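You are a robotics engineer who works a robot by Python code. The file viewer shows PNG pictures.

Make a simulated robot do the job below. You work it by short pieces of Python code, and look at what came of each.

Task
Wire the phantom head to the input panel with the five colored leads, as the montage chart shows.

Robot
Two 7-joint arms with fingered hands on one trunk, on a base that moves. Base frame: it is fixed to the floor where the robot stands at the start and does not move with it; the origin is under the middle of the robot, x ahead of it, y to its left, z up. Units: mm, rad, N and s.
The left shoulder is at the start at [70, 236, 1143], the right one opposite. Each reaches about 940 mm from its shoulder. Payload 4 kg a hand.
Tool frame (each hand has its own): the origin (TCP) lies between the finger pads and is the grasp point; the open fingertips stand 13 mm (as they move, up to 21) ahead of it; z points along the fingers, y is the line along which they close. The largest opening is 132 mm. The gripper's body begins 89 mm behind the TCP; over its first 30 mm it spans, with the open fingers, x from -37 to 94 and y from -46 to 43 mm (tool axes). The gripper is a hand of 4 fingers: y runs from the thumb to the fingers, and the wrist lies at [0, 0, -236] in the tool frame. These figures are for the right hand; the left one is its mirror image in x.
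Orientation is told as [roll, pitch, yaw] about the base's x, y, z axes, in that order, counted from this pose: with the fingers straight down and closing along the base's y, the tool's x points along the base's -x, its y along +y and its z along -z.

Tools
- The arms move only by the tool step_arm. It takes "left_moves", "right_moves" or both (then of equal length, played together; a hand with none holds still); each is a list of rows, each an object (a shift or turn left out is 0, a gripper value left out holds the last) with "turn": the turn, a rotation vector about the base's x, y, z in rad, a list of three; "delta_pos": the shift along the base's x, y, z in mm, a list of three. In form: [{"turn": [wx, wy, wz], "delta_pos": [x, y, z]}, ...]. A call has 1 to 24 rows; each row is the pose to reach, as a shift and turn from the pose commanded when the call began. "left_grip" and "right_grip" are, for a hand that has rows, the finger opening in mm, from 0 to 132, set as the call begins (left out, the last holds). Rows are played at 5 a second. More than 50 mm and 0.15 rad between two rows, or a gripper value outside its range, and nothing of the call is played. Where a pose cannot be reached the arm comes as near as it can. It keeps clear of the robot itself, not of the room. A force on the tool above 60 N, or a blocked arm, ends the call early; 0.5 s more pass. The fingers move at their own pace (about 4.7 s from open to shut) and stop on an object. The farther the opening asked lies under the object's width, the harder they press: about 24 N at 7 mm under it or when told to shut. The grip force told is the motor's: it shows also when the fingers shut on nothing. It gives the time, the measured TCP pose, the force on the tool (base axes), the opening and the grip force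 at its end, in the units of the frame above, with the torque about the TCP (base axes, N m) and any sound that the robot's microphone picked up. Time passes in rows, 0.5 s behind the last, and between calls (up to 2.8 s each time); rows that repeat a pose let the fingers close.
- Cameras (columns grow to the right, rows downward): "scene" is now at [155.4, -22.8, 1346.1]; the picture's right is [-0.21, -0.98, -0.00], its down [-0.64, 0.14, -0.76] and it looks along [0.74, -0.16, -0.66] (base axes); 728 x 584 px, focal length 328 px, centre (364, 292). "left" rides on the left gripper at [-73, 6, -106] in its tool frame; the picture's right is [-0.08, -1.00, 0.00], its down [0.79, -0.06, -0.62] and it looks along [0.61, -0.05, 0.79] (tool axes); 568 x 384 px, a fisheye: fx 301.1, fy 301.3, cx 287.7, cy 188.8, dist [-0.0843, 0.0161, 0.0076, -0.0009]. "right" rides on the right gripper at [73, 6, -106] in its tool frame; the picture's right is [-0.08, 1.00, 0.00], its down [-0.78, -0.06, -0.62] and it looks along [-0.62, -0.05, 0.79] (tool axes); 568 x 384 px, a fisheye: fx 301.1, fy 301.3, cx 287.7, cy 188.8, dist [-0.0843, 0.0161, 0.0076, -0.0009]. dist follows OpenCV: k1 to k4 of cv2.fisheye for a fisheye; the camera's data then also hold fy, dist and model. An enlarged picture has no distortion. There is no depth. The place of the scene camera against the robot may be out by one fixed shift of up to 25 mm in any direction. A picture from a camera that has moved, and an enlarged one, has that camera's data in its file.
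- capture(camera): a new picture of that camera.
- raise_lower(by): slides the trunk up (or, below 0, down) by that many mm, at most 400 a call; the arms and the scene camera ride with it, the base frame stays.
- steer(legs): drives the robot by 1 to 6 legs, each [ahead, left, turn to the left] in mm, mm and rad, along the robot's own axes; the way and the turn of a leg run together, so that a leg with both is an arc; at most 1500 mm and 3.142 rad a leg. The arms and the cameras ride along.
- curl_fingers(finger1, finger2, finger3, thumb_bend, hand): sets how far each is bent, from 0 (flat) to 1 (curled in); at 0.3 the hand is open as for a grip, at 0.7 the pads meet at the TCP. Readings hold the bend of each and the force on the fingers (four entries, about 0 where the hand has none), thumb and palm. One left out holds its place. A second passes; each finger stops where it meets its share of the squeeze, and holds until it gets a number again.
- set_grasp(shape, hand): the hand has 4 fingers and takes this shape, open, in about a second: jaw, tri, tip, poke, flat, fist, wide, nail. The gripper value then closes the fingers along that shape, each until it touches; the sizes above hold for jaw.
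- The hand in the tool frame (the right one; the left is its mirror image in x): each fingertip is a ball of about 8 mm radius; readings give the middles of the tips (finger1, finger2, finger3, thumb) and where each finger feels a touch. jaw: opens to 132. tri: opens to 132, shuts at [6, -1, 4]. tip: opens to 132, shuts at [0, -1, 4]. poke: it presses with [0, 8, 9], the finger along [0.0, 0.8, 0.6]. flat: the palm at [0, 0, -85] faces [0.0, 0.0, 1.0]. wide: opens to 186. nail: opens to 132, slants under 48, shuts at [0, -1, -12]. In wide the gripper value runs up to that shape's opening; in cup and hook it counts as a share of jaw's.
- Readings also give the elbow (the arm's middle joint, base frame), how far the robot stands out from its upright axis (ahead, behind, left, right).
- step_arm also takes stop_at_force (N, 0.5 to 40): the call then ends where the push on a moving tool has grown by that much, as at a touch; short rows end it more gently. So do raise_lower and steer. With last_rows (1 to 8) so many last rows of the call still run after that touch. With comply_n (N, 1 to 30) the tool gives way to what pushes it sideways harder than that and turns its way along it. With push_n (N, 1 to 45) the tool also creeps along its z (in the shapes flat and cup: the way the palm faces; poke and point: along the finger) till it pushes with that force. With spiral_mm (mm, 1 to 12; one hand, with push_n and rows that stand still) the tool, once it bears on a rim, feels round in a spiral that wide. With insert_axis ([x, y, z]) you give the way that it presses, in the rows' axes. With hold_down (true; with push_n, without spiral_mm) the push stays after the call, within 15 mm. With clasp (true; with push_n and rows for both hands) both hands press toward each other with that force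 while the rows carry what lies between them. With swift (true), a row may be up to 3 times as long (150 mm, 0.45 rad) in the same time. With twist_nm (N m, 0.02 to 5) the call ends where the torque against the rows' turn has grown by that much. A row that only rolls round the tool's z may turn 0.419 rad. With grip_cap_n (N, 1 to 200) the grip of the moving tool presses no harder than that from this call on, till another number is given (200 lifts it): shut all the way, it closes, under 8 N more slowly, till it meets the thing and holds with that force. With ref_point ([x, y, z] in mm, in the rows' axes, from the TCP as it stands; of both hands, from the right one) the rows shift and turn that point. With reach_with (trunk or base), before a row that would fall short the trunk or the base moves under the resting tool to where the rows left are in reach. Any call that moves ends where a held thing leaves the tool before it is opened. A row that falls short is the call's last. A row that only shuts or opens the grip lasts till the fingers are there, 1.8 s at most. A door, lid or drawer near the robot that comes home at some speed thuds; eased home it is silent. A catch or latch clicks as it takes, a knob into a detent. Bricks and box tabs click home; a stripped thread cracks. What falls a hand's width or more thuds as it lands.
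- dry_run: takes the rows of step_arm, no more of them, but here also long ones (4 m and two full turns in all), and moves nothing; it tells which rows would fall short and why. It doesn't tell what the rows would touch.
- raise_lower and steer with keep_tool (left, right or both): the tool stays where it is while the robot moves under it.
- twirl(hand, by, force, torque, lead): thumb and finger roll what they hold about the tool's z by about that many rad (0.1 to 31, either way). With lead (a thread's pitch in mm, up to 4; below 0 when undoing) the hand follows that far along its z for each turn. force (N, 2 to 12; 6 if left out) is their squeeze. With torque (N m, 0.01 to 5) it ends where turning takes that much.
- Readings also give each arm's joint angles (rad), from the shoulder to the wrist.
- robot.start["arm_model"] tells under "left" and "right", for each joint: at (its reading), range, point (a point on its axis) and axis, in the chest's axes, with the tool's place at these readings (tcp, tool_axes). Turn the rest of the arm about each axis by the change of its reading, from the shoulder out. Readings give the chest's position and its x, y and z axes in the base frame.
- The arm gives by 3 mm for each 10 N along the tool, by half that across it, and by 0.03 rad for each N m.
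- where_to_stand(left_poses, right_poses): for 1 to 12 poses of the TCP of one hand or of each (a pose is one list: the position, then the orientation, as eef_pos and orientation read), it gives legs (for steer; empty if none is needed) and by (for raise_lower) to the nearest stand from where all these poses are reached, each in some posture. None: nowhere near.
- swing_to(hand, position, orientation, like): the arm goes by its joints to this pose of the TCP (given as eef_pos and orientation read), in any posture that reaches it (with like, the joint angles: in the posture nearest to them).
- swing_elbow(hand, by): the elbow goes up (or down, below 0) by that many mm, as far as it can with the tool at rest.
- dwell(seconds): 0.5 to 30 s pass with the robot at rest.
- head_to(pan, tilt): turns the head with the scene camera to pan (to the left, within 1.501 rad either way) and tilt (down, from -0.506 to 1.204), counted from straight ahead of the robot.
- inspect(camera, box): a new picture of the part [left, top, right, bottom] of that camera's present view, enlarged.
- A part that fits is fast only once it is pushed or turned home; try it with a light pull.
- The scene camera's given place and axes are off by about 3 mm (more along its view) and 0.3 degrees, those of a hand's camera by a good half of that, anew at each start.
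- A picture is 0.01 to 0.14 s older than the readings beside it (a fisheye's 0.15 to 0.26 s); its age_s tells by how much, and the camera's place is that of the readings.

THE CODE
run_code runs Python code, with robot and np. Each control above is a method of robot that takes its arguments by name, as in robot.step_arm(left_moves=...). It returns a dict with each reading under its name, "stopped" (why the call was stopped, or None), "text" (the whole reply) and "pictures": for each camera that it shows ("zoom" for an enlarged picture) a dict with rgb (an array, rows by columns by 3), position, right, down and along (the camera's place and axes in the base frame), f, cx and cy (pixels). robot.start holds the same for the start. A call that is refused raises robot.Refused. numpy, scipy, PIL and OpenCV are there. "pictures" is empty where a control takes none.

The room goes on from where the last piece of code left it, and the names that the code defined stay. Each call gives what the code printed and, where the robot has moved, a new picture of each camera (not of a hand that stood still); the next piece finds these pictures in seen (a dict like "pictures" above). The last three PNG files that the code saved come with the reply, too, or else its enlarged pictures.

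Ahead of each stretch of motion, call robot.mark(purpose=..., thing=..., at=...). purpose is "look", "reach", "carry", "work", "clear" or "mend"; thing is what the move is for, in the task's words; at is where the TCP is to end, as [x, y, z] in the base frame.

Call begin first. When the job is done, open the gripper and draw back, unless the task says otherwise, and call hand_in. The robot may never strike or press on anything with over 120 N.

Request:
begin()

```text
The code runs in /workdir/runs/start0.
time_s: 0.0
left_eef_pos: [483.1, 41.5, 1072.1]
left_orientation: [0.003, 0.003, 0.001]
left_force: [-0.1, -0.8, 0.4]
left_ft_torque: [0.04, -0.01, 0.02]
left_width: 131.9
left_grasp_force: 0.1
left_shape: jaw
left_bend: [0.3, 0.3, 0.3, 0.3]
left_finger forces: [0.0, 0.0, 0.0, 0.1, 0.0, 0.0]
left_fingertips: [[-22.0, 74.3, 4.8], [-0.7, 74.2, 5.2], [22.9, 73.8, 5.5], [-0.5, -76.0, 4.3]]
left_joint angles: [2.325, 0.253, -1.831, 1.663, -1.461, 0.716, -1.789]
left_elbow: [326.8, 294.9, 1373.3]
right_eef_pos: [458.5, -322.1, 1060.5]
right_orientation: [0.0, 0.004, -0.001]
right_force: [0.0, 0.4, -0.4]
right_ft_torque: [-0.03, -0.02, -0.01]
right_width: 131.8
right_grasp_force: 0.0
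right_shape: jaw
right_bend: [0.3, 0.3, 0.3, 0.3]
right_finger forces: [0.0, 0.0, 0.0, 0.1, 0.1, 0.0]
right_fingertips: [[22.3, 74.2, 4.7], [-0.6, 74.1, 4.2], [-22.8, 74.9, 5.6], [-0.3, -75.3, 3.7]]
right_joint angles: [-0.314, 2.449, 0.543, 1.962, -1.237, 0.766, 0.916]
right_elbow: [183.7, -445.7, 1398.2]
trunk travel left (down, up): [-622.0, 318.0]
robot x, y, heading: [-1.6, 0.4, -0.001]
stands out: [584.0, 288.0, 360.0, 530.0]
chest position: [3.4, -0.3, 1143.0]
chest axes: [[1.0, 0.0, -0.0031], [0.0, 1.0, 0.001], [0.0031, -0.001, 1.0]]
head pan, tilt: [-0.209, 0.712]
at 0 s; pictures: scene, right, left
```

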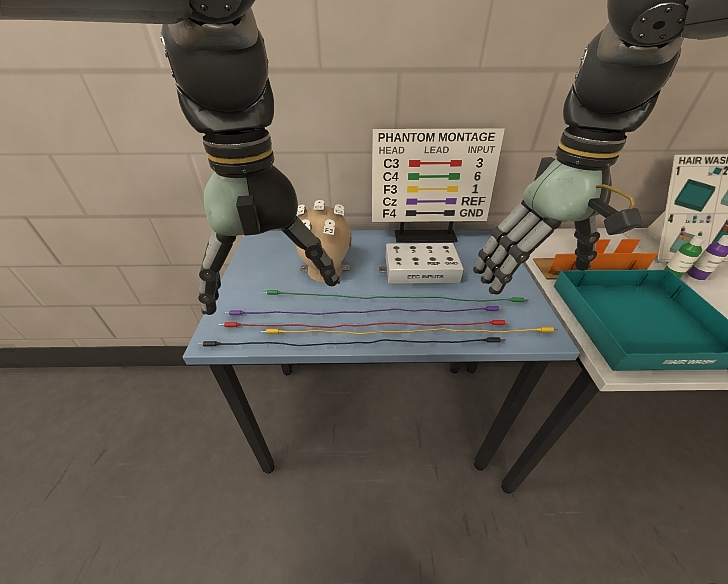

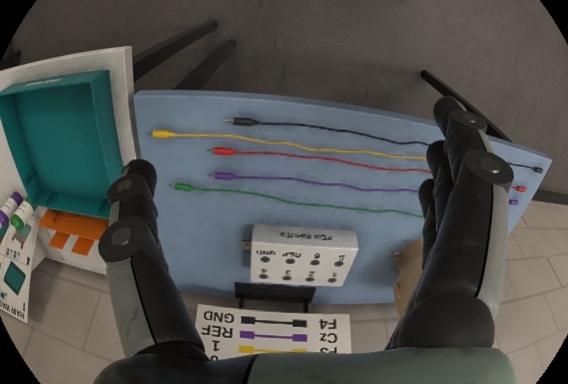

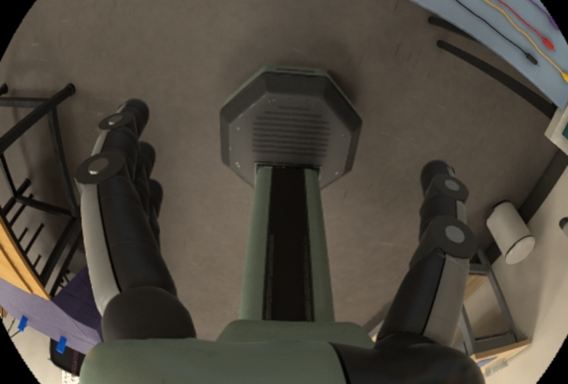

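```python
import pprint
from PIL import Image
s=robot.start
print(s.keys())
pprint.pprint(s['arm_model'])
for k,p in s['pictures'].items():
    print(k,{a:b for a,b in p.items() if a!='rgb'})
def zoom(cam,box,name=None):
    r=robot.inspect(camera=cam,box=box)
    p=r['pictures']['zoom']
    if name: Image.fromarray(p['rgb']).save(name)
    return p
z1=zoom('scene',[360,120,520,230],'z1.png')
z2=zoom('scene',[270,190,380,290],'z2.png')
z3=zoom('scene',[370,220,480,300],'z3.png')
print({a:b for a,b in z3.items() if a!='rgb'}, z3['rgb'].shape)
```

```text
dict_keys(['stopped', 'text', 'time_s', 'left_eef_pos', 'left_orientation', 'left_force', 'left_ft_torque', 'left_width', 'left_grasp_force', 'left_shape', 'left_bend', 'left_finger forces', 'left_fingertips', 'left_joint angles', 'left_elbow', 'right_eef_pos', 'right_orientation', 'right_force', 'right_ft_torque', 'right_width', 'right_grasp_force', 'right_shape', 'right_bend', 'right_finger forces', 'right_fingertips', 'right_joint angles', 'right_elbow', 'trunk travel left (down, up)', 'robot x, y, heading', 'stands out', 'chest position', 'chest axes', 'head pan, tilt', 'pictures', 'arm_model'])
{'left': {'at': [2.3246, 0.25395, -1.83068, 1.664, -1.46049, 0.71576, -1.78861],
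          'axis': [[0.0, -1.0, 0.001],
                   [-0.6867, 0.0007, 0.7269],
                   [-0.7036, -0.2518, -0.6645],
                   [0.6168, 0.2479, -0.7471],
                   [-0.7334, -0.1637, -0.6598],
                   [-0.2163, 0.9763, -0.0018],
                   [-0.0051, 0.0007, 1.0]],
          'point': [[66.4, 163.4, 0.3],
                    [66.4, 236.6, 0.3],
                    [139.7, 262.9, 69.5],
                    [321.9, 294.7, 230.5],
                    [425.0, 32.3, 228.5],
                    [475.6, 43.4, 169.5],
                    [475.9, 43.4, 114.5]],
          'range': [[-1.15192, 2.96706],
                    [-0.40143, 2.56563],
                    [-2.56563, 2.56563],
                    [0.03491, 2.51327],
                    [-1.46608, 1.46608],
                    [-2.00713, 2.00713],
                    [-3.00197, 3.00197]],
          'slides': [False, False, False, False, False, False, False],
          'tcp': [476.8, 43.3, -66.8],
          'tool_axes': [[-1.0, -0.0002, -0.0051],
                        [-0.0002, 1.0, -0.0007],
                        [0.0051, -0.0007, -1.0]]},
 'right': {'at': [-0.31503,
                  2.4487,
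                  0.54262,
                  1.96158,
                  -1.23814,
                  0.76637,
                  0.91543],
           'axis': [[0.0, -1.0, 0.001],
                    [-0.9518, 0.0003, 0.3068],
                    [0.2361, -0.638, 0.7329],
                    [-0.3237, 0.6595, 0.6784],
                    [0.5672, -0.4386, 0.697],
                    [0.61, 0.7924, 0.0021],
                    [0.0052, -0.0013, -1.0]],
           'point': [[66.4, -161.2, 0.6],
                     [66.4, -234.4, 0.7],
                     [91.0, -300.9, 77.1],
                     [177.2, -443.5, 256.9],
                     [407.2, -286.3, 213.7],
                     [450.6, -319.6, 157.5],
                     [450.9, -319.6, 102.5]],
           'range': [[-1.15192, 2.96706],
                     [-0.40143, 2.56563],
                     [-2.56563, 2.56563],
                     [0.03491, 2.51327],
                     [-1.46608, 1.46608],
                     [-2.00713, 2.00713],
                     [-3.00197, 3.00197]],
           'slides': [False, False, False, False, False, False, False],
           'tcp': [451.8, -319.9, -78.9],
           'tool_axes': [[-1.0, 0.0008, -0.0052],
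                         [0.0008, 1.0, -0.0013],
                         [0.0052, -0.0013, -1.0]]}}
scene {'position': array([ 155.4,  -22.8, 1346.1]), 'right': array([-2.082e-01, -9.781e-01, -3.000e-04]), 'down': array([-0.6411,  0.1367, -0.7552]), 'along': array([ 0.7387, -0.1571, -0.6555]), 'f': 328.3, 'cx': 364.0, 'cy': 292.0, 'age_s': 0.042}
right {'position': array([ 384.6, -318.2, 1166.3]), 'right': array([7.850e-02, 9.969e-01, 4.000e-04]), 'down': array([ 0.785 , -0.062 ,  0.6164]), 'along': array([ 0.6145, -0.0481, -0.7874]), 'f': 301.1, 'cx': 287.7, 'cy': 188.8, 'fy': 301.3, 'dist': array([-0.0843,  0.0161,  0.0076, -0.0009]), 'model': 'fisheye', 'age_s': 0.201}
left {'position': array([ 556.4,   45. , 1179. ]), 'right': array([ 7.73e-02, -9.97e-01, -8.00e-04]), 'down': array([-0.7848, -0.0614,  0.6167]), 'along': array([-0.6149, -0.047 , -0.7872]), 'f': 301.1, 'cx': 287.7, 'cy': 188.8, 'fy': 301.3, 'dist': array([-0.0843,  0.0161,  0.0076, -0.0009]), 'model': 'fisheye', 'age_s': 0.237}
{'position': array([ 155.4,  -22.8, 1346.1]), 'right': array([-2.082e-01, -9.781e-01, -3.000e-04]), 'down': array([-0.6411,  0.1367, -0.7552]), 'along': array([ 0.7387, -0.1571, -0.6555]), 'f': 2172.8, 'cx': -39.7, 'cy': 503.8, 'age_s': 0.042} (584, 728, 3)
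at 0 s; pictures: z1.png, z2.png, z3.png
```

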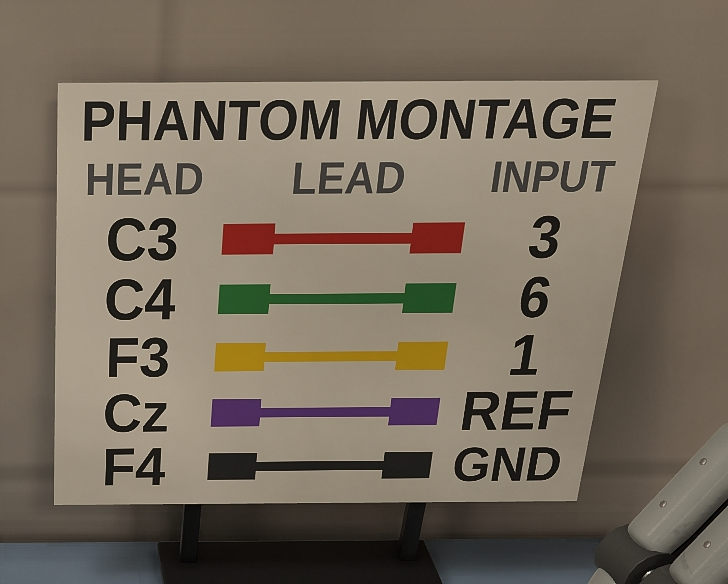

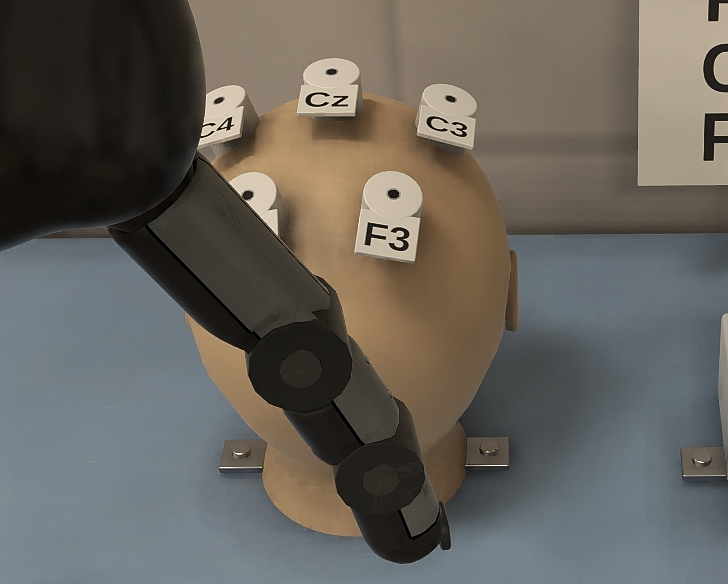

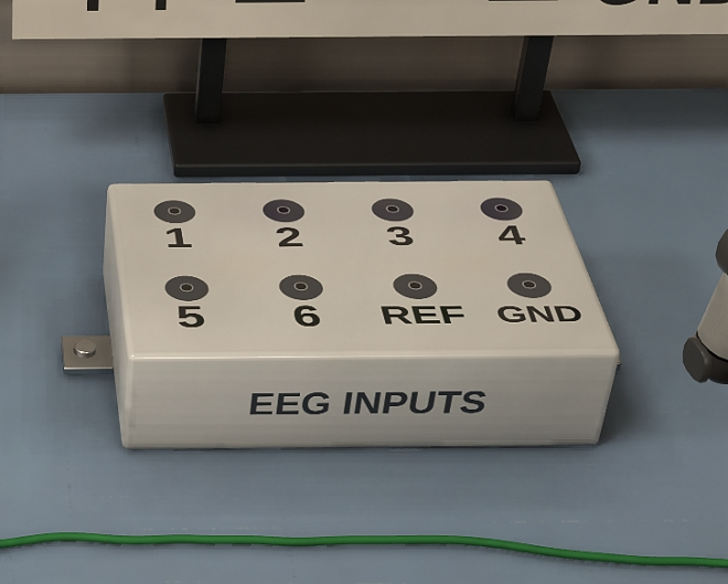

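```python
z4=zoom('scene',[190,275,300,365],'z1.png')
z5=zoom('scene',[465,280,565,360],'z2.png')
z6=zoom('right',[140,105,280,205],'z3.png')
print({a:b for a,b in z6.items() if a!='rgb'}, z6['rgb'].shape)
```

```text
{'position': array([ 384.6, -318.2, 1166.3]), 'right': array([7.850e-02, 9.969e-01, 4.000e-04]), 'down': array([ 0.785 , -0.062 ,  0.6164]), 'along': array([ 0.6145, -0.0481, -0.7874]), 'f': 1046.1, 'cx': 594.6, 'cy': 421.1, 'age_s': 0.201} (568, 568, 3)
at 0 s; pictures: z1.png, z2.png, z3.png
```

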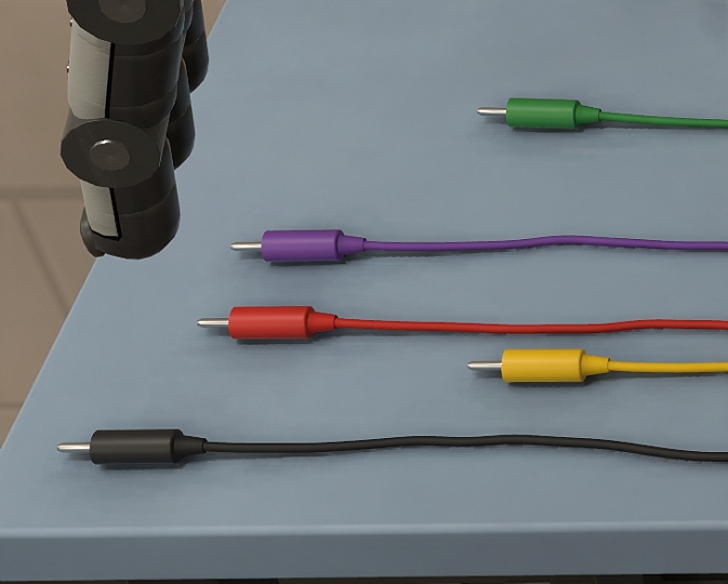

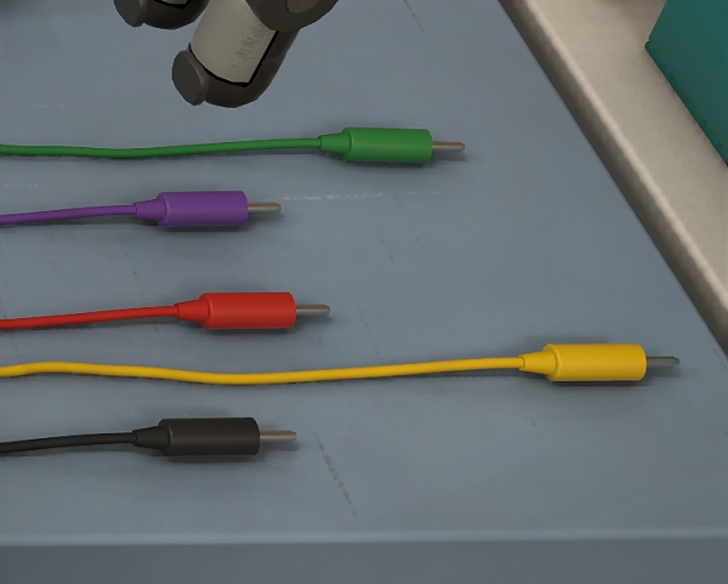

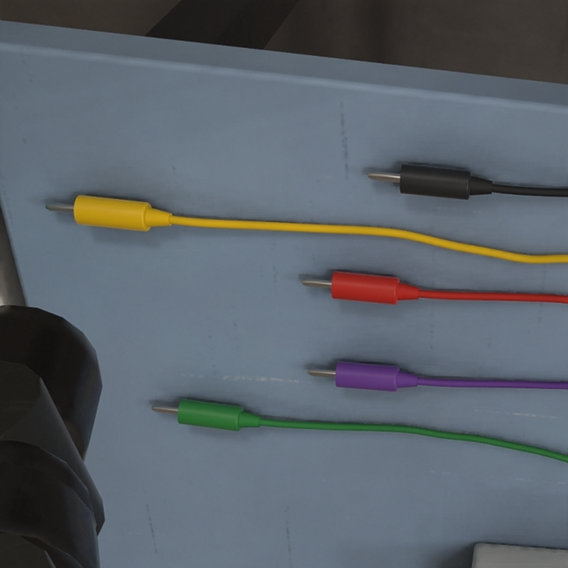

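```python
z7=zoom('right',[235,205,375,305],'z1.png')
z8=zoom('right',[490,145,560,215],'z2.png')
z9=zoom('left',[498,10,568,80],'z3.png')
for z in (z4,z5,z7,z8,z9): print({a:b for a,b in z.items() if a in('f','cx','cy')}, z['rgb'].shape)
```

```text
{'f': 2130.3, 'cx': 1136.2, 'cy': 110.3} (584, 728, 3)
{'f': 2390.0, 'cx': -735.3, 'cy': 88.2} (584, 728, 3)
{'f': 1109.7, 'cx': 210.3, 'cy': 16.1} (568, 568, 3)
{'f': 922.3, 'cx': -772.8, 'cy': 327.7} (568, 568, 3)
{'f': 344.9, 'cx': -171.8, 'cy': 739.4} (568, 568, 3)
at 0 s; pictures: z1.png, z2.png, z3.png
```

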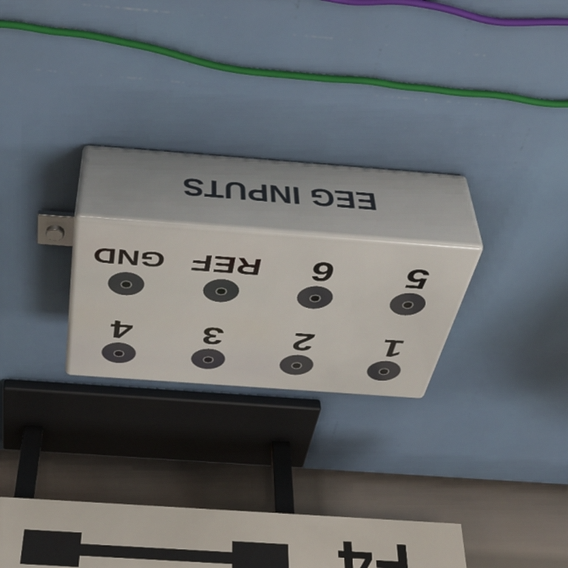

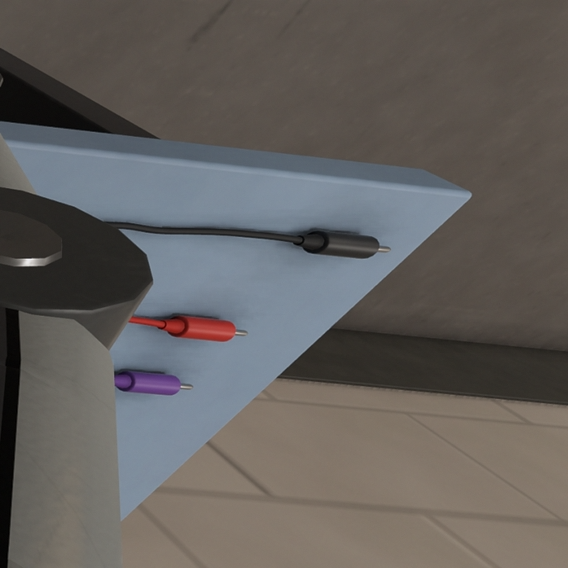

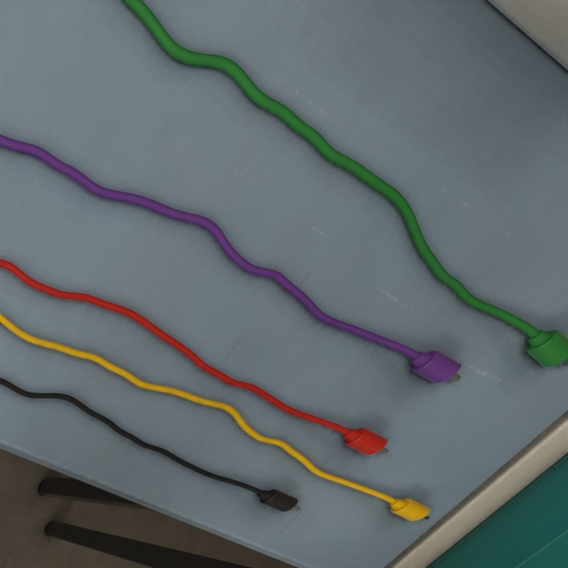

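```python
import cv2
from scipy.spatial.transform import Rotation as Rot
from scipy.optimize import least_squares
np.set_printoptions(precision=3,suppress=True,linewidth=160)
def ray(p,u,v):
    if p.get('model')=='fisheye':
        K=np.array([[p['f'],0,p['cx']],[0,p['fy'],p['cy']],[0,0,1]])
        xy=cv2.fisheye.undistortPoints(np.array([[[u,v]]],float),K,np.array(p['dist'],float))[0,0]
    else:
        xy=np.array([(u-p['cx'])/p['f'],(v-p['cy'])/p.get('fy',p['f'])])
    d=np.array(p['along'])+xy[0]*np.array(p['right'])+xy[1]*np.array(p['down'])
    return np.array(p['position'],float),d/np.linalg.norm(d)
def tri(rays):
    A=np.zeros((3,3));b=np.zeros(3)
    for o,d in rays:
        M=np.eye(3)-np.outer(d,d);A+=M;b+=M@o
    x=np.linalg.solve(A,b)
    return x,[np.linalg.norm(np.cross(x-o,d)) for o,d in rays]
def onz(r,z):
    o,d=r;return o+d*(z-o[2])/d[2]
obs={
 'p1':[(z3,174.5,211),(z7,384,371)],'p2':[(z3,283.5,210),(z7,296.5,365)],'p3':[(z3,392.5,209),(z7,208,359.5)],'p4':[(z3,501.5,208),(z7,118.5,353)],
 'p5':[(z3,186.5,287),(z7,407.5,304)],'p6':[(z3,301,286),(z7,315,298)],'pREF':[(z3,415,285.5),(z7,221,291)],'pGND':[(z3,529,284.5),(z7,126,284)],
 'gR':[(z5,465,146),(z6,152,408)],'pR':[(z5,281,207),(z6,308,372.5),(z9,461,378)],'rR':[(z5,330,309),(z6,302,282),(z9,389,452)],'yR':[(z5,680,361),(z6,46,207),(z9,430,518)],'kR':[(z5,297,435),(z6,368,177),(z9,301,510)],
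 'kL':[(z4,56,448),(z8,390,249.5)],'rL':[(z4,197,323),(z8,248,333)],'pL':[(z4,230,246),(z8,192.5,386.5)],
}
for k,o in obs.items():
    print(k,*tri([ray(*a) for a in o]))
def res(sh):
    out=[]
    for k,o in obs.items():
        rs=[ray(*a) for a in o]; rs[0]=(rs[0][0]+sh,rs[0][1])
        x,_=tri(rs)
        for oo,d in rs: out+=list(np.cross(x-oo,d))
    return np.array(out+list(sh*0.02))
r=least_squares(res,np.zeros(3));print(r.x)
for k,o in obs.items():
    rs=[ray(*a) for a in o]; rs[0]=(rs[0][0]+r.x,rs[0][1]);print(k,*tri(rs))
```

```text
p1 [ 880.758 -268.902  839.761] [np.float64(5.848244332644569), np.float64(5.848244332644485)]
p2 [ 870.17  -312.869  841.071] [np.float64(5.81687769714317), np.float64(5.816877697143245)]
p3 [ 859.239 -356.448  842.824] [np.float64(5.642471553003541), np.float64(5.642471553003661)]
p4 [ 847.422 -399.378  844.983] [np.float64(5.677438164841387), np.float64(5.677438164841479)]
p5 [ 826.996 -258.505  839.981] [np.float64(5.788004436521842), np.float64(5.788004436522099)]
p6 [ 815.899 -302.315  842.015] [np.float64(5.516882268123624), np.float64(5.516882268123415)]
pREF [ 804.829 -345.722  843.711] [np.float64(5.361446710090076), np.float64(5.361446710089974)]
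pGND [ 792.922 -388.366  846.277] [np.float64(5.259596134141543), np.float64(5.259596134141378)]
gR [ 626.218 -515.226  831.773] [np.float64(1.1646983188552693), np.float64(1.1646983188552809)]
pR [ 655.68  -475.381  775.052] [np.float64(11.038629074784348), np.float64(5.061278915885965), np.float64(6.395724076409961)]
rR [ 607.656 -465.273  776.344] [np.float64(10.834438964044871), np.float64(4.896437419488732), np.float64(6.512011949283292)]
yR [ 564.669 -562.476  774.991] [np.float64(11.100454401133948), np.float64(4.950316810662378), np.float64(6.467009551583708)]
kR [ 560.746 -425.761  777.563] [np.float64(10.754458907726754), np.float64(4.17841039969459), np.float64(7.172214087277272)]
kL [682.064 233.943 788.898] [np.float64(5.270948930684256), np.float64(5.27094893068437)]
rL [730.495 193.907 790.39 ] [np.float64(5.392967459258409), np.float64(5.392967459258519)]
pL [768.183 186.572 790.281] [np.float64(5.736350466116891), np.float64(5.736350466116589)]
[-6.229 13.095 -9.838]
p1 [ 906.826 -265.766  814.991] [np.float64(0.16577690396881473), np.float64(0.1657769039687498)]
p2 [ 898.114 -312.367  814.709] [np.float64(0.1602598862448445), np.float64(0.16025988624472937)]
p3 [ 889.402 -359.047  814.591] [np.float64(0.3003345708028963), np.float64(0.3003345708028315)]
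p4 [ 880.38  -405.733  814.393] [np.float64(0.2064857790573908), np.float64(0.2064857790572292)]
p5 [ 851.457 -254.825  814.422] [np.float64(0.10546523753376069), np.float64(0.10546523753378022)]
p6 [ 842.309 -301.366  814.644] [np.float64(0.10654726082029384), np.float64(0.10654726082047285)]
pREF [ 833.704 -348.08   814.044] [np.float64(0.1780531433290636), np.float64(0.17805314332910963)]
pGND [ 824.871 -394.801  813.761] [np.float64(0.17321910749432826), np.float64(0.17321910749437472)]
gR [ 669.88  -552.492  769.14 ] [np.float64(0.09461278712663306), np.float64(0.09461278712664799)]
pR [ 656.245 -473.779  768.011] [np.float64(0.21904778162955885), np.float64(0.21007825824058687), np.float64(0.2108376673335828)]
rR [ 608.103 -463.959  768.768] [np.float64(0.15228931268330936), np.float64(0.2709193960729286), np.float64(0.2776106143396885)]
yR [ 564.636 -561.794  767.724] [np.float64(0.15913547248166493), np.float64(0.09295060412526894), np.float64(0.07114461505930397)]
kR [ 561.014 -424.496  769.26 ] [np.float64(0.047357863178595375), np.float64(0.21581455298804586), np.float64(0.1732577103485359)]
kL [688.967 252.444 772.231] [np.float64(0.46700731467447204), np.float64(0.46700731467467005)]
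rL [739.618 212.028 772.827] [np.float64(0.36068632196969846), np.float64(0.3606863219699134)]
pL [778.751 204.661 772.378] [np.float64(0.530005105498518), np.float64(0.5300051054983137)]
at 0 s; pictures: none, as the robot has not moved
```

```python
SH=r.x.copy()
za=zoom('scene',[185,160,355,325],'z1.png')
zb=zoom('scene',[465,150,655,305],'z2.png')
zc=zoom('right',[205,135,250,168],'z3.png')
for z in (za,zb,zc): print({a:b for a,b in z.items() if a in('f','cx','cy')}, z['rgb'].shape)
```

```text
{'f': 1162.0, 'cx': 696.7, 'cy': 467.2} (584, 728, 3)
{'f': 1237.0, 'cx': -374.5, 'cy': 535.0} (584, 728, 3)
{'f': 2118.9, 'cx': 722.7, 'cy': 555.7} (568, 568, 3)
at 0 s; pictures: z1.png, z2.png, z3.png
```

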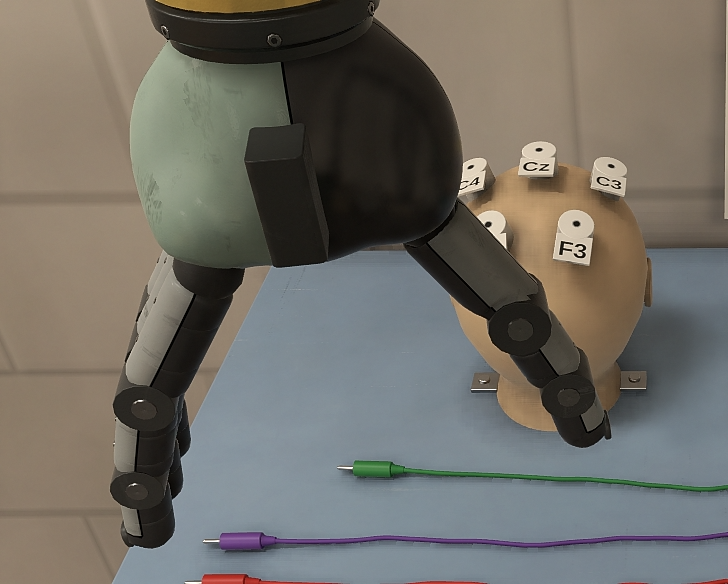

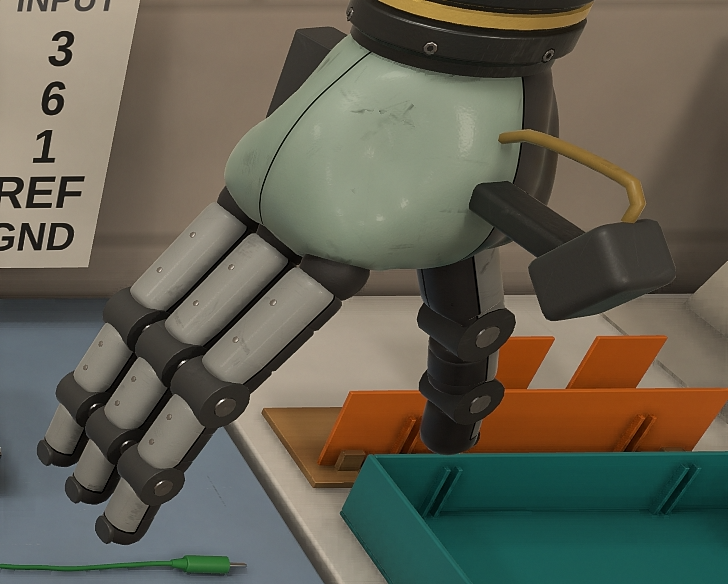

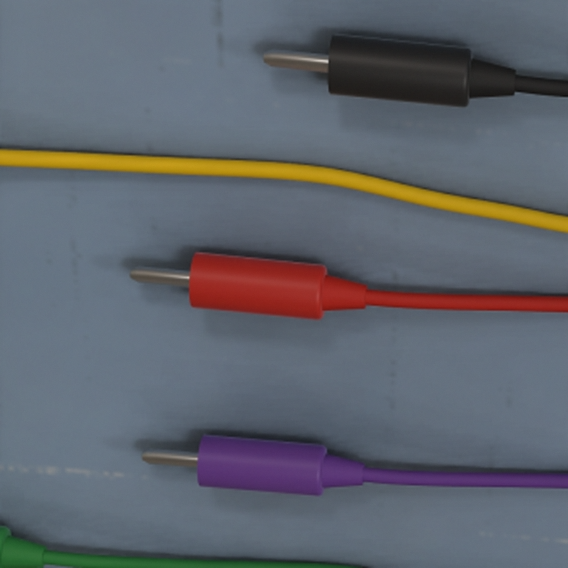

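```python
zd=zoom('scene',[185,265,245,320],'z1.png')
ze=zoom('scene',[292,194,352,242],'z2.png')
zf=zoom('right',[90,145,180,235],'z3.png')
for z in (zd,ze,zf): print({a:b for a,b in z.items() if a in('f','cx','cy')}, z['rgb'].shape)
for pts in ([(263,59),(329,65),(468,77),(515,83)],[(131,275),(191,279),(323,292),(366,296)],[(142,457),(199,460),(324,469),(364,474)]):
    P=[onz(ray(zc,*q),769) for q in pts]
    print([np.round(np.linalg.norm(P[i+1]-P[i]),1) for i in range(3)])
o=np.array(zc['position']);
for P,w in (([561,-400,769],57),([610,-440,769],54),([660,-450,769],50)):
    print(w*np.dot(np.array(P)-o,zc['along'])/zc['f'])
```

```text
{'f': 3486.0, 'cx': 1946.1, 'cy': 286.7} (584, 728, 3)
{'f': 3983.4, 'cx': 873.6, 'cy': 1189.9} (584, 728, 3)
{'f': 1285.8, 'cx': 1053.9, 'cy': 277.3} (568, 568, 3)
[np.float64(13.2), np.float64(27.9), np.float64(9.5)]
[np.float64(12.8), np.float64(28.3), np.float64(9.3)]
[np.float64(13.0), np.float64(28.6), np.float64(9.2)]
11.437295200339797
11.65172901033555
11.525010618717257
at 0 s; pictures: z1.png, z2.png, z3.png
```

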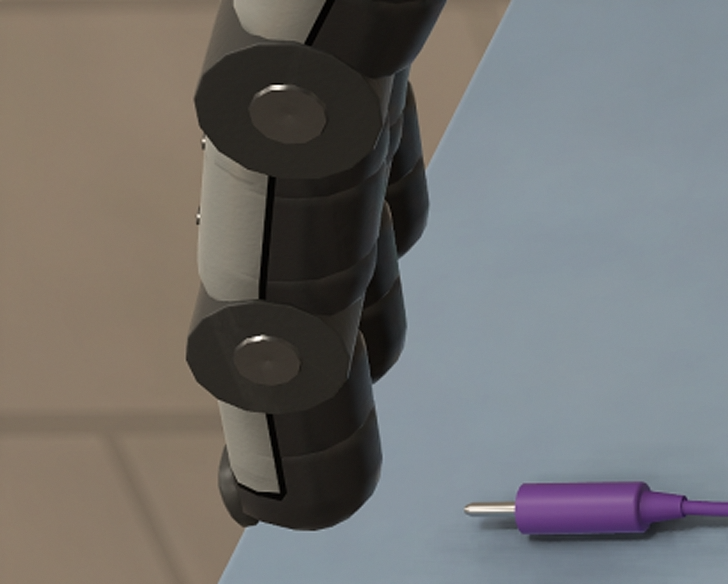

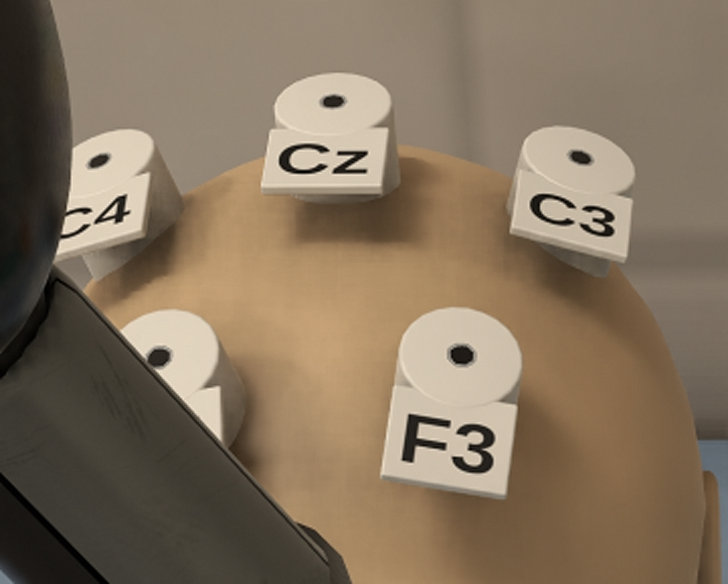

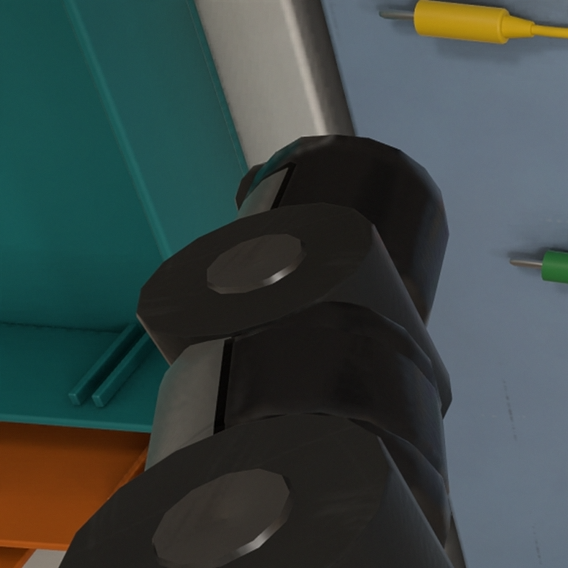

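```python
def sh(p):
    q=dict(p); q['position']=np.array(p['position'])+SH; return q
PSI=np.radians(-10.65)
RT=Rot.from_euler('z',PSI).as_matrix()
T=lambda p: RT.T@np.array(p,float)   # base -> table axes
B=lambda p: RT@np.array(p,float)
S0=sh(s['pictures']['scene'])
for n,q in dict(g=(477,111),p=(230,246),r=(197,323),y=(467,366),k=(56,448)).items(): print('L',n,T(onz(ray(sh(z4),*q),771)))
for n,q in dict(g=(465,146),p=(281,207),r=(330,309),y=(680,361),k=(297,435)).items(): print('R',n,T(onz(ray(sh(z5),*q),769)))
for k in ['p1','p3','p4','p5','p6','pREF','pGND']: print(k,T(onz(ray(sh(z3),*obs[k][0][1:]),814.5)))
for q in [(107,184),(553,181),(118,357),(621,354)]: print('panel corner',T(onz(ray(sh(z3),*q),814.5)))
for q in [(174,165),(580,162),(208,122),(528,120),(164,93)]: print('chart foot',T(onz(ray(sh(z3),*q),772)))
for q in [(241,452),(488,450)]: print('bracket',T(onz(ray(sh(z2),*q),769)))
for q in [(183,358),(580,353),(245,232)]: print('table',T(onz(ray(S0,*q),764)))
def onplane(r,P,n):
    o,d=r; return o+d*np.dot(np.array(P)-o,n)/np.dot(d,n)
hu=T(onz(ray(sh(z2),365,451),769))
for n,q in dict(Cz=(333,101),C3=(580,157),C4=(99,160)).items(): print(n,T(onplane(ray(sh(ze),*q),B(hu),RT[:,0])))
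cu=onz(ray(sh(z3),208,122),772)
for q in [(58,82),(658,80),(54,504),(578,500)]: print('chart',T(onplane(ray(sh(z1),*q),cu,RT[:,0])))
R0=np.diag([-1.,1,-1])
def Rtool(o): return Rot.from_euler('xyz',o).as_matrix()@R0
def ori(R): return Rot.from_matrix(R@R0.T).as_euler('xyz')
Rl=Rtool(s['left_orientation']);pl=np.array(s['left_eef_pos'])
for n,q,x in [('MCP',(205,268),23),('PIP',(140,408),34),('DIP',(135,490),33),('tip',(148,527),23),('tPIP',(518,330),11),('tDIP',(568,398),10),('tbase',(432,228),0),('ttip',(583,425),0)]:
    print(n,Rl.T@(onplane(ray(sh(za),*q),pl+Rl[:,0]*x,Rl[:,0])-pl))
```

```text
L g [805.49 269.33 771.  ]
L p [729.673 346.195 771.   ]
L r [689.928 346.361 771.   ]
L y [666.523 243.876 771.   ]
L k [632.088 376.535 771.   ]
R g [ 760.494 -419.316  769.   ]
R p [ 731.309 -343.851  769.   ]
R r [ 683.151 -343.268  769.   ]
R y [ 657.703 -446.925  769.   ]
R k [ 629.964 -313.619  769.   ]
p1 [940.766 -93.687 814.5  ]
p3 [ 940.03  -188.456  814.5  ]
p4 [ 939.662 -235.927  814.5  ]
p5 [883.955 -93.066 814.5  ]
p6 [ 883.516 -140.542  814.5  ]
pREF [ 882.726 -187.8    814.5  ]
pGND [ 882.291 -235.162  814.5  ]
panel corner [962.955 -66.036 814.5  ]
panel corner [ 960.593 -263.252  814.5  ]
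panel corner [836.788 -60.952 814.5  ]
panel corner [ 833.907 -261.18   814.5  ]
chart foot [1045.348 -106.49   772.   ]
chart foot [1043.263 -303.108  772.   ]
chart foot [1084.574 -127.27   772.   ]
chart foot [1082.596 -286.568  772.   ]
chart foot [1113.145 -108.082  772.   ]
bracket [914.246 173.241 769.   ]
bracket [912.939  51.267 769.   ]
table [599.605 398.394 764.   ]
table [ 592.358 -465.566  764.   ]
table [1125.543  395.873  764.   ]
Cz [913.587 110.652 969.726]
C3 [913.587  60.718 956.715]
C4 [913.587 160.042 957.251]
chart [1084.574  -27.385 1093.404]
chart [1084.574 -378.658 1092.209]
chart [1084.574  -29.288  820.025]
chart [1084.574 -399.241  818.203]
MCP [ 23.     26.604 -89.307]
PIP [ 34.     53.872 -51.43 ]
DIP [ 33.     64.775 -19.939]
tip [23.    69.351  4.513]
tPIP [ 11.    -59.762 -48.12 ]
tDIP [ 10.    -74.198 -17.045]
tbase [ -0.    -37.282 -82.271]
ttip [ -0.    -79.545   3.719]
at 0 s; pictures: none, as the robot has not moved
```

```python
PSI=np.radians(-11.1); RT=Rot.from_euler('z',PSI).as_matrix()
AM=s['arm_model']
def fk(h,q,full=False):
    m=AM[h]; R=np.eye(3); t=np.zeros(3); pts=[]; axs=[]
    for i in range(7):
        a=np.array(m['axis'][i]);a=a/np.linalg.norm(a);p=np.array(m['point'][i])
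        pts.append(R@p+t); axs.append(R@a)
        Ri=Rot.from_rotvec(a*(q[i]-m['at'][i])).as_matrix()
        t=t+R@(p-Ri@p); R=R@Ri
    P=R@np.array(m['tcp'])+t; Rt=R@np.array(m['tool_axes']).T
    return (P,Rt,np.array(pts),np.array(axs)) if full else (P,Rt)
def ik(h,P,R,q0,it=200,center=0.05):
    rg=np.array(AM[h]['range']); q=np.array(q0,float); mid=rg.mean(1); hw=(rg[:,1]-rg[:,0])/2
    for k in range(it):
        p,Rt,pts,axs=fk(h,q,True)
        e=np.r_[(P-p)/300,Rot.from_matrix(R@Rt.T).as_rotvec()]
        J=np.vstack([np.cross(axs,p-pts).T/300,axs.T])
        Jp=J.T@np.linalg.inv(J@J.T+1e-4*np.eye(6))
        g=-((q-mid)/hw)**5
        dq=Jp@e+(np.eye(7)-Jp@J)@g*(center if k<it-10 else 0)
        n=np.abs(dq).max(); 
        if n>0.2: dq*=0.2/n
        q=np.clip(q+dq,rg[:,0],rg[:,1])
    p,Rt,pts,axs=fk(h,q,True)
    return q,np.linalg.norm(P-p),np.linalg.norm(Rot.from_matrix(R@Rt.T).as_rotvec()),pts
def Rzy(z,y):
    z=np.array(z,float);z/=np.linalg.norm(z);y=np.array(y,float);y=y-z*(y@z);y/=np.linalg.norm(y)
    return np.column_stack([np.cross(y,z),y,z])
th=np.radians(30);sn,cs=np.sin(th),np.cos(th)
poses={'right':[('gy',[661,-411,775],Rzy([0,-sn,-cs],[1,0,0])),('mid',[800,-250,900],Rzy([0,0.26,-1],[1,0,0])),('i1',[941,-86,840],Rzy([0,cs,-sn],[1,0,0])),('mid',[800,-250,900],Rzy([0,0.26,-1],[1,0,0])),('gk',[632,-278,775],Rzy([0,-sn,-cs],[1,0,0])),('iG',[884,-228,840],Rzy([0,cs,-sn],[1,0,0]))],
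'left':[('gy',[665,218,775],Rzy([0,sn,-cs],[1,0,0])),('mid',[760,200,1000],Rzy([0,-0.26,-1],[1,0,0])),('C3',[913,60,980],Rzy([0,-.64,-.77],[1,0,0])),('C4',[913,175,980],Rzy([0,-.98,-.17],[1,0,0])),('mid',[760,200,1000],Rzy([0,-0.26,-1],[1,0,0])),('gk',[630,350,775],Rzy([0,sn,-cs],[1,0,0]))]}
for zc_ in (1143,1040,960):
  ch=np.array([255,-30,zc_]);print('chest',ch)
  for h in poses:
    q=np.array(AM[h]['at'])
    for n,P,R in poses[h]:
        q,e1,e2,pts=ik(h,np.array(P)-ch,R,q)
        print(' ',h,n,q,round(e1,1),round(e2,3),'elbow',(pts[3]+ch).round())
```

```text
chest [ 255  -30 1143]
  right gy [-1.123  2.566  0.579  2.135 -1.277 -0.128  2.966] 0.2 0.001 elbow [ 603. -439. 1251.]
  right mid [-0.939  2.428  0.794  1.768 -0.919  0.531  2.63 ] 0.0 0.0 elbow [ 558. -475. 1291.]
  right i1 [-1.152  2.566  0.76   1.212  0.282  0.853  3.002] 211.6 0.364 elbow [ 607. -435. 1247.]
  right mid [-0.938  2.428  0.794  1.768 -0.919  0.531  2.63 ] 0.0 0.0 elbow [ 558. -475. 1291.]
  right gk [-1.152  2.566  0.933  2.212 -1.466 -0.031  3.002] 78.8 0.149 elbow [ 607. -432. 1252.]
  right iG [-1.152  2.396  0.556  1.268  0.431  1.006  3.002] 137.9 0.239 elbow [ 575. -488. 1229.]
  left gy [ 1.993  0.16  -2.454  2.077 -1.201  0.114 -3.002] 0.0 0.014 elbow [ 647.  242. 1264.]
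  left mid [ 2.713  0.553 -2.566  1.943 -0.555  0.821 -3.002] 100.7 0.261 elbow [ 471.  375. 1410.]
  left C3 [ 2.177  0.4   -2.566  1.344  0.096  0.941 -3.002] 37.4 0.054 elbow [ 604.  326. 1309.]
  left C4 [ 1.423  0.687 -2.056  0.748  1.219  1.343 -2.375] 0.0 0.0 elbow [ 603.  405. 1087.]
  left mid [ 2.713  0.553 -2.566  1.943 -0.555  0.821 -3.002] 100.7 0.261 elbow [ 471.  375. 1410.]
  left gk [ 2.045  0.562 -2.566  2.241 -1.256 -0.15  -3.002] 17.3 0.224 elbow [ 603.  377. 1259.]
chest [ 255  -30 1040]
  right gy [-0.801  2.56   0.561  2.252 -1.323  0.1    2.911] 0.0 0.0 elbow [ 554. -441. 1231.]
  right mid [-0.766  2.456  0.84   1.711 -1.076  0.717  2.593] 0.0 0.0 elbow [ 533. -466. 1231.]
  right i1 [-1.152  2.566  0.896  1.222  0.068  0.941  3.002] 121.7 0.233 elbow [ 607. -433. 1148.]
  right mid [-0.766  2.456  0.84   1.712 -1.076  0.718  2.593] 0.0 0.0 elbow [ 533. -466. 1231.]
  right gk [-1.075  2.566  1.058  2.31  -1.466  0.221  3.002] 11.1 0.262 elbow [ 598. -430. 1174.]
  right iG [-1.152  2.311  0.732  1.342  0.056  1.089  2.909] 37.1 0.062 elbow [ 559. -506. 1122.]
  left gy [ 2.337  0.138 -2.472  2.198 -1.114  0.359 -3.002] 0.0 0.049 elbow [ 588.  235. 1264.]
  left mid [ 2.919  0.442 -2.566  1.864 -0.479  1.081 -3.002] 128.0 0.125 elbow [ 417.  340. 1348.]
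  left C3 [ 2.302  0.403 -2.566  1.28   0.03   1.102 -2.996] 1.7 0.003 elbow [ 581.  327. 1239.]
  left C4 [ 1.683  0.763 -2.157  0.926  1.106  1.295 -2.348] 0.0 0.0 elbow [ 591.  428. 1054.]
  left mid [ 2.919  0.442 -2.566  1.864 -0.479  1.081 -3.002] 128.0 0.125 elbow [ 417.  340. 1348.]
  left gk [ 2.376  0.591 -2.566  2.364 -1.316  0.093 -3.002] 10.9 0.281 elbow [ 546.  386. 1237.]
chest [255 -30 960]
  right gy [-0.571  2.566  0.566  2.267 -1.377  0.295  2.804] 0.1 0.0 elbow [ 505. -439. 1200.]
  right mid [-0.634  2.538  0.816  1.6   -1.174  0.895  2.519] 0.0 0.0 elbow [ 515. -443. 1190.]
  right i1 [-1.152  2.566  1.014  1.205 -0.121  1.011  3.002] 64.6 0.13 elbow [ 607. -431. 1071.]
  right mid [-0.634  2.538  0.816  1.6   -1.174  0.895  2.519] 0.0 0.0 elbow [ 515. -443. 1190.]
  right gk [-0.82   2.566  1.069  2.32  -1.466  0.457  3.002] 10.1 0.225 elbow [ 555. -430. 1160.]
  right iG [-1.152  2.259  0.988  1.346 -0.398  1.134  2.721] 5.5 0.01 elbow [ 548. -516. 1044.]
  left gy [ 2.667  0.021 -2.566  2.228 -0.896  0.598 -3.002] 10.1 0.092 elbow [ 503.  197. 1258.]
  left mid [ 2.967  0.335 -2.566  1.751 -0.338  1.302 -3.002] 152.0 0.09 elbow [ 404.  305. 1285.]
  left C3 [ 2.371  0.368 -2.566  1.157  0.151  1.255 -2.821] 4.3 0.009 elbow [ 570.  316. 1180.]
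  left C4 [ 1.793  0.767 -2.095  0.922  1.07   1.344 -2.231] 0.0 0.0 elbow [ 587.  428. 1005.]
  left mid [ 2.967  0.335 -2.566  1.751 -0.338  1.302 -3.002] 152.0 0.09 elbow [ 404.  305. 1285.]
  left gk [ 2.637  0.579 -2.566  2.381 -1.346  0.314 -3.002] 11.5 0.393 elbow [ 489.  383. 1211.]
at 0 s; pictures: none, as the robot has not moved
```

```python
import time,math
_A={h:np.array([np.array(a)/np.linalg.norm(a) for a in AM[h]['axis']]) for h in AM}
_P={h:np.array(AM[h]['point']) for h in AM}
def skew(a): return np.array([[0,-a[2],a[1]],[a[2],0,-a[0]],[-a[1],a[0],0]])
_K={h:np.array([skew(a) for a in _A[h]]) for h in AM}
_K2={h:_K[h]@_K[h] for h in AM}
RG={h:np.array(AM[h]['range']) for h in AM}
def fkN(h,Q):
    N=len(Q);R=np.tile(np.eye(3),(N,1,1));t=np.zeros((N,3));pts=np.zeros((N,7,3));axs=np.zeros((N,7,3))
    D=Q-np.array(AM[h]['at'])
    for i in range(7):
        p=_P[h][i];pts[:,i]=R@p+t;axs[:,i]=R@_A[h][i]
        Ri=np.eye(3)+np.sin(D[:,i])[:,None,None]*_K[h][i]+(1-np.cos(D[:,i]))[:,None,None]*_K2[h][i]
        t=t+(R@(p-Ri@p)[:,:,None])[:,:,0];R=R@Ri
    return R@np.array(AM[h]['tcp'])+t,R@np.array(AM[h]['tool_axes']).T,pts,axs
def ikN(h,P,R,Q,it=120,center=0.1):
    rg=RG[h];Q=np.array(Q,float);mid=rg.mean(1);hw=(rg[:,1]-rg[:,0])/2
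    for k in range(it):
        p,Rt,pts,axs=fkN(h,Q)
        e=np.c_[(P-p)/300,Rot.from_matrix(R@Rt.transpose(0,2,1)).as_rotvec()]
        J=np.concatenate([np.cross(axs,p[:,None]-pts)/300,axs],2).transpose(0,2,1)
        Jp=J.transpose(0,2,1)@np.linalg.inv(J@J.transpose(0,2,1)+1e-4*np.eye(6))
        g=-((Q-mid)/hw)**5
        dq=(Jp@e[:,:,None]+(np.eye(7)-Jp@J)@g[:,:,None]*(center if k<it-10 else 0))[:,:,0]
        n=np.abs(dq).max(1,keepdims=True);dq*=np.minimum(1,0.25/(n+1e-9))
        Q=np.clip(Q+dq,rg[:,0],rg[:,1])
    p,Rt,pts,axs=fkN(h,Q)
    return Q,np.linalg.norm(P-p,axis=1),np.linalg.norm(Rot.from_matrix(R@Rt.transpose(0,2,1)).as_rotvec(),axis=1),pts
rng=np.random.default_rng(0)
def branches(h,P,R,n=60):
    Q=rng.uniform(RG[h][:,0],RG[h][:,1],(n,7))
    Q,e1,e2,pts=ikN(h,P,R,Q,it=200)
    out=[]
    for q,a,b,pt in zip(Q,e1,e2,pts):
        if a<1 and b<0.01 and all(np.abs(q-o[0]).max()>0.8 for o in out): out.append((q,pt[3],np.minimum(q-RG[h][:,0],RG[h][:,1]-q).min()))
    return out
t0=time.time()
for zc_ in (1143,1000):
  ch=np.array([255,-30,zc_]);print('chest',ch)
  for h in poses:
    for n,P,R in poses[h]:
        for q,el,mg in branches(h,np.array(P)-ch,R): print(' ',h,n,q,'elbow',(el+ch).round(),round(mg,2))
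print(time.time()-t0)
```

```text
chest [ 255  -30 1143]
  right gy [-1.122  2.566  0.579  2.135 -1.277 -0.128  2.966] elbow [ 603. -439. 1251.] 0.0
  right gy [ 1.901  0.694 -2.372  2.118 -1.455 -0.189  2.936] elbow [ 594. -470. 1214.] 0.01
  right mid [-0.939  2.428  0.794  1.768 -0.919  0.531  2.63 ] elbow [ 558. -475. 1291.] 0.14
  right mid [ 1.912  0.824 -1.887  1.712 -1.272  0.382  2.494] elbow [ 567. -499. 1222.] 0.19
  right mid [ 2.188 -0.394  2.352  1.716  1.247  0.395 -2.7  ] elbow [ 602. -152. 1317.] 0.01
  right i1 [ 1.335  0.415 -1.446  0.76  -1.026  0.816  2.041] elbow [ 644. -376. 1072.] 0.44
  right i1 [ 1.02  -0.301  0.687  0.852  0.848 -1.996 -0.943] elbow [ 622. -180.  989.] 0.01
  right i1 [ 1.602  0.366 -2.566  0.906  0.706  0.902 -2.864] elbow [ 653. -373. 1129.] 0.0
  right i1 [ 1.111 -0.36   1.38   0.864 -0.821 -1.995  0.373] elbow [ 626. -171. 1001.] 0.01
  right mid [ 1.912  0.824 -1.887  1.712 -1.272  0.382  2.494] elbow [ 567. -499. 1222.] 0.19
  right mid [ 2.188 -0.394  2.352  1.716  1.247  0.395 -2.7  ] elbow [ 602. -152. 1317.] 0.01
  right mid [-0.939  2.428  0.794  1.768 -0.919  0.531  2.63 ] elbow [ 558. -475. 1291.] 0.14
  right gk [ 1.962  0.2   -2.399  2.181 -1.26   0.064 -2.925] elbow [ 649. -312. 1255.] 0.08
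  right iG [ 1.344  0.776 -1.533  1.033 -1.025  0.928  1.989] elbow [ 585. -485. 1085.] 0.44
  left mid [ 2.226  0.865 -1.981  1.837 -1.341  0.575  2.568] elbow [ 525.  452. 1284.] 0.13
  left mid [-0.679  2.369  0.803  1.878 -1.061  0.683  2.654] elbow [ 504.  433. 1336.] 0.2
  left mid [ 2.472 -0.381  2.38   1.848  1.272  0.605 -2.722] elbow [ 544.   98. 1389.] 0.02
  left C3 [ 1.763  0.535 -1.652  1.143 -1.177  0.687  2.371] elbow [ 631.  357. 1202.] 0.29
  left C4 [ 1.421  0.686 -2.054  0.745  1.224  1.344 -2.371] elbow [ 603.  405. 1087.] 0.24
  left C4 [ 1.448  0.75  -1.513  0.878 -0.998  1.315  2.077] elbow [ 595.  420. 1112.] 0.47
  left mid [-0.679  2.369  0.803  1.878 -1.061  0.683  2.654] elbow [ 504.  433. 1336.] 0.2
  left mid [ 2.226  0.865 -1.981  1.837 -1.341  0.575  2.568] elbow [ 525.  452. 1284.] 0.13
  left mid [ 2.472 -0.381  2.38   1.848  1.272  0.605 -2.722] elbow [ 544.   98. 1389.] 0.02
chest [ 255  -30 1000]
  right gy [ 2.388  0.66  -2.468  2.26  -1.466  0.169  2.853] elbow [ 535. -462. 1194.] 0.0
  right gy [-0.681  2.563  0.559  2.268 -1.344  0.198  2.865] elbow [ 530. -440. 1218.] 0.0
  right mid [ 2.477 -0.3    2.424  1.62   1.342  0.704 -2.524] elbow [ 548. -181. 1253.] 0.1
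  right mid [ 2.295  0.713 -2.06   1.619 -1.349  0.701  2.473] elbow [ 541. -470. 1177.] 0.12
  right mid [-0.7    2.489  0.837  1.663 -1.128  0.802  2.562] elbow [ 524. -456. 1210.] 0.08
  right i1 [ 1.906  0.452 -2.524  1.128  0.555  0.956 -2.824] elbow [ 632. -400. 1083.] 0.04
  right i1 [ 1.54   0.509 -1.41   0.958 -1.097  0.808  2.252] elbow [ 640. -407.  997.] 0.37
  right mid [ 2.295  0.713 -2.06   1.619 -1.349  0.701  2.473] elbow [ 541. -470. 1177.] 0.12
  right mid [-0.7    2.489  0.837  1.663 -1.128  0.802  2.562] elbow [ 524. -456. 1210.] 0.08
  right mid [ 2.477 -0.3    2.424  1.62   1.342  0.704 -2.524] elbow [ 548. -181. 1253.] 0.1
  right iG [ 1.612  0.858 -1.564  1.192 -1.094  0.97   2.188] elbow [ 572. -507. 1012.] 0.37
  right iG [-1.087  2.511  0.258  1.234  0.953  1.014 -2.708] elbow [ 588. -463. 1108.] 0.05
  left mid [ 2.59   0.649 -2.209  1.603 -1.424  0.94   2.412] elbow [ 490.  397. 1240.] 0.04
  left mid [-0.442  2.548  0.745  1.646 -1.224  1.027  2.498] elbow [ 470.  383. 1262.] 0.02
  left mid [ 2.72  -0.205  2.507  1.607  1.409  0.948 -2.389] elbow [ 484.  154. 1304.] 0.06
  left C3 [ 2.089  0.399 -1.896  0.961 -1.236  1.023  2.39 ] elbow [ 614.  314. 1157.] 0.23
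  left C4 [ 1.683  0.782 -1.49   0.936 -1.084  1.313  2.247] elbow [ 588.  429. 1033.] 0.38
  left C4 [ 1.746  0.769 -2.138  0.934  1.09   1.313 -2.291] elbow [ 588.  429. 1031.] 0.38
  left mid [-0.442  2.548  0.745  1.646 -1.224  1.027  2.498] elbow [ 470.  383. 1262.] 0.02
  left mid [ 2.59   0.649 -2.209  1.603 -1.424  0.94   2.412] elbow [ 490.  397. 1240.] 0.04
  left mid [ 2.72  -0.205  2.507  1.607  1.409  0.948 -2.389] elbow [ 484.  154. 1304.] 0.06
  left gk [-0.638  2.551  0.555  2.384 -1.338  0.198  2.947] elbow [ 519.  386. 1224.] 0.01
  left gk [ 2.426  0.677 -2.469  2.378 -1.466  0.178  2.939] elbow [ 525.  409. 1198.] 0.0
2.854314088821411
at 0 s; pictures: none, as the robot has not moved
```

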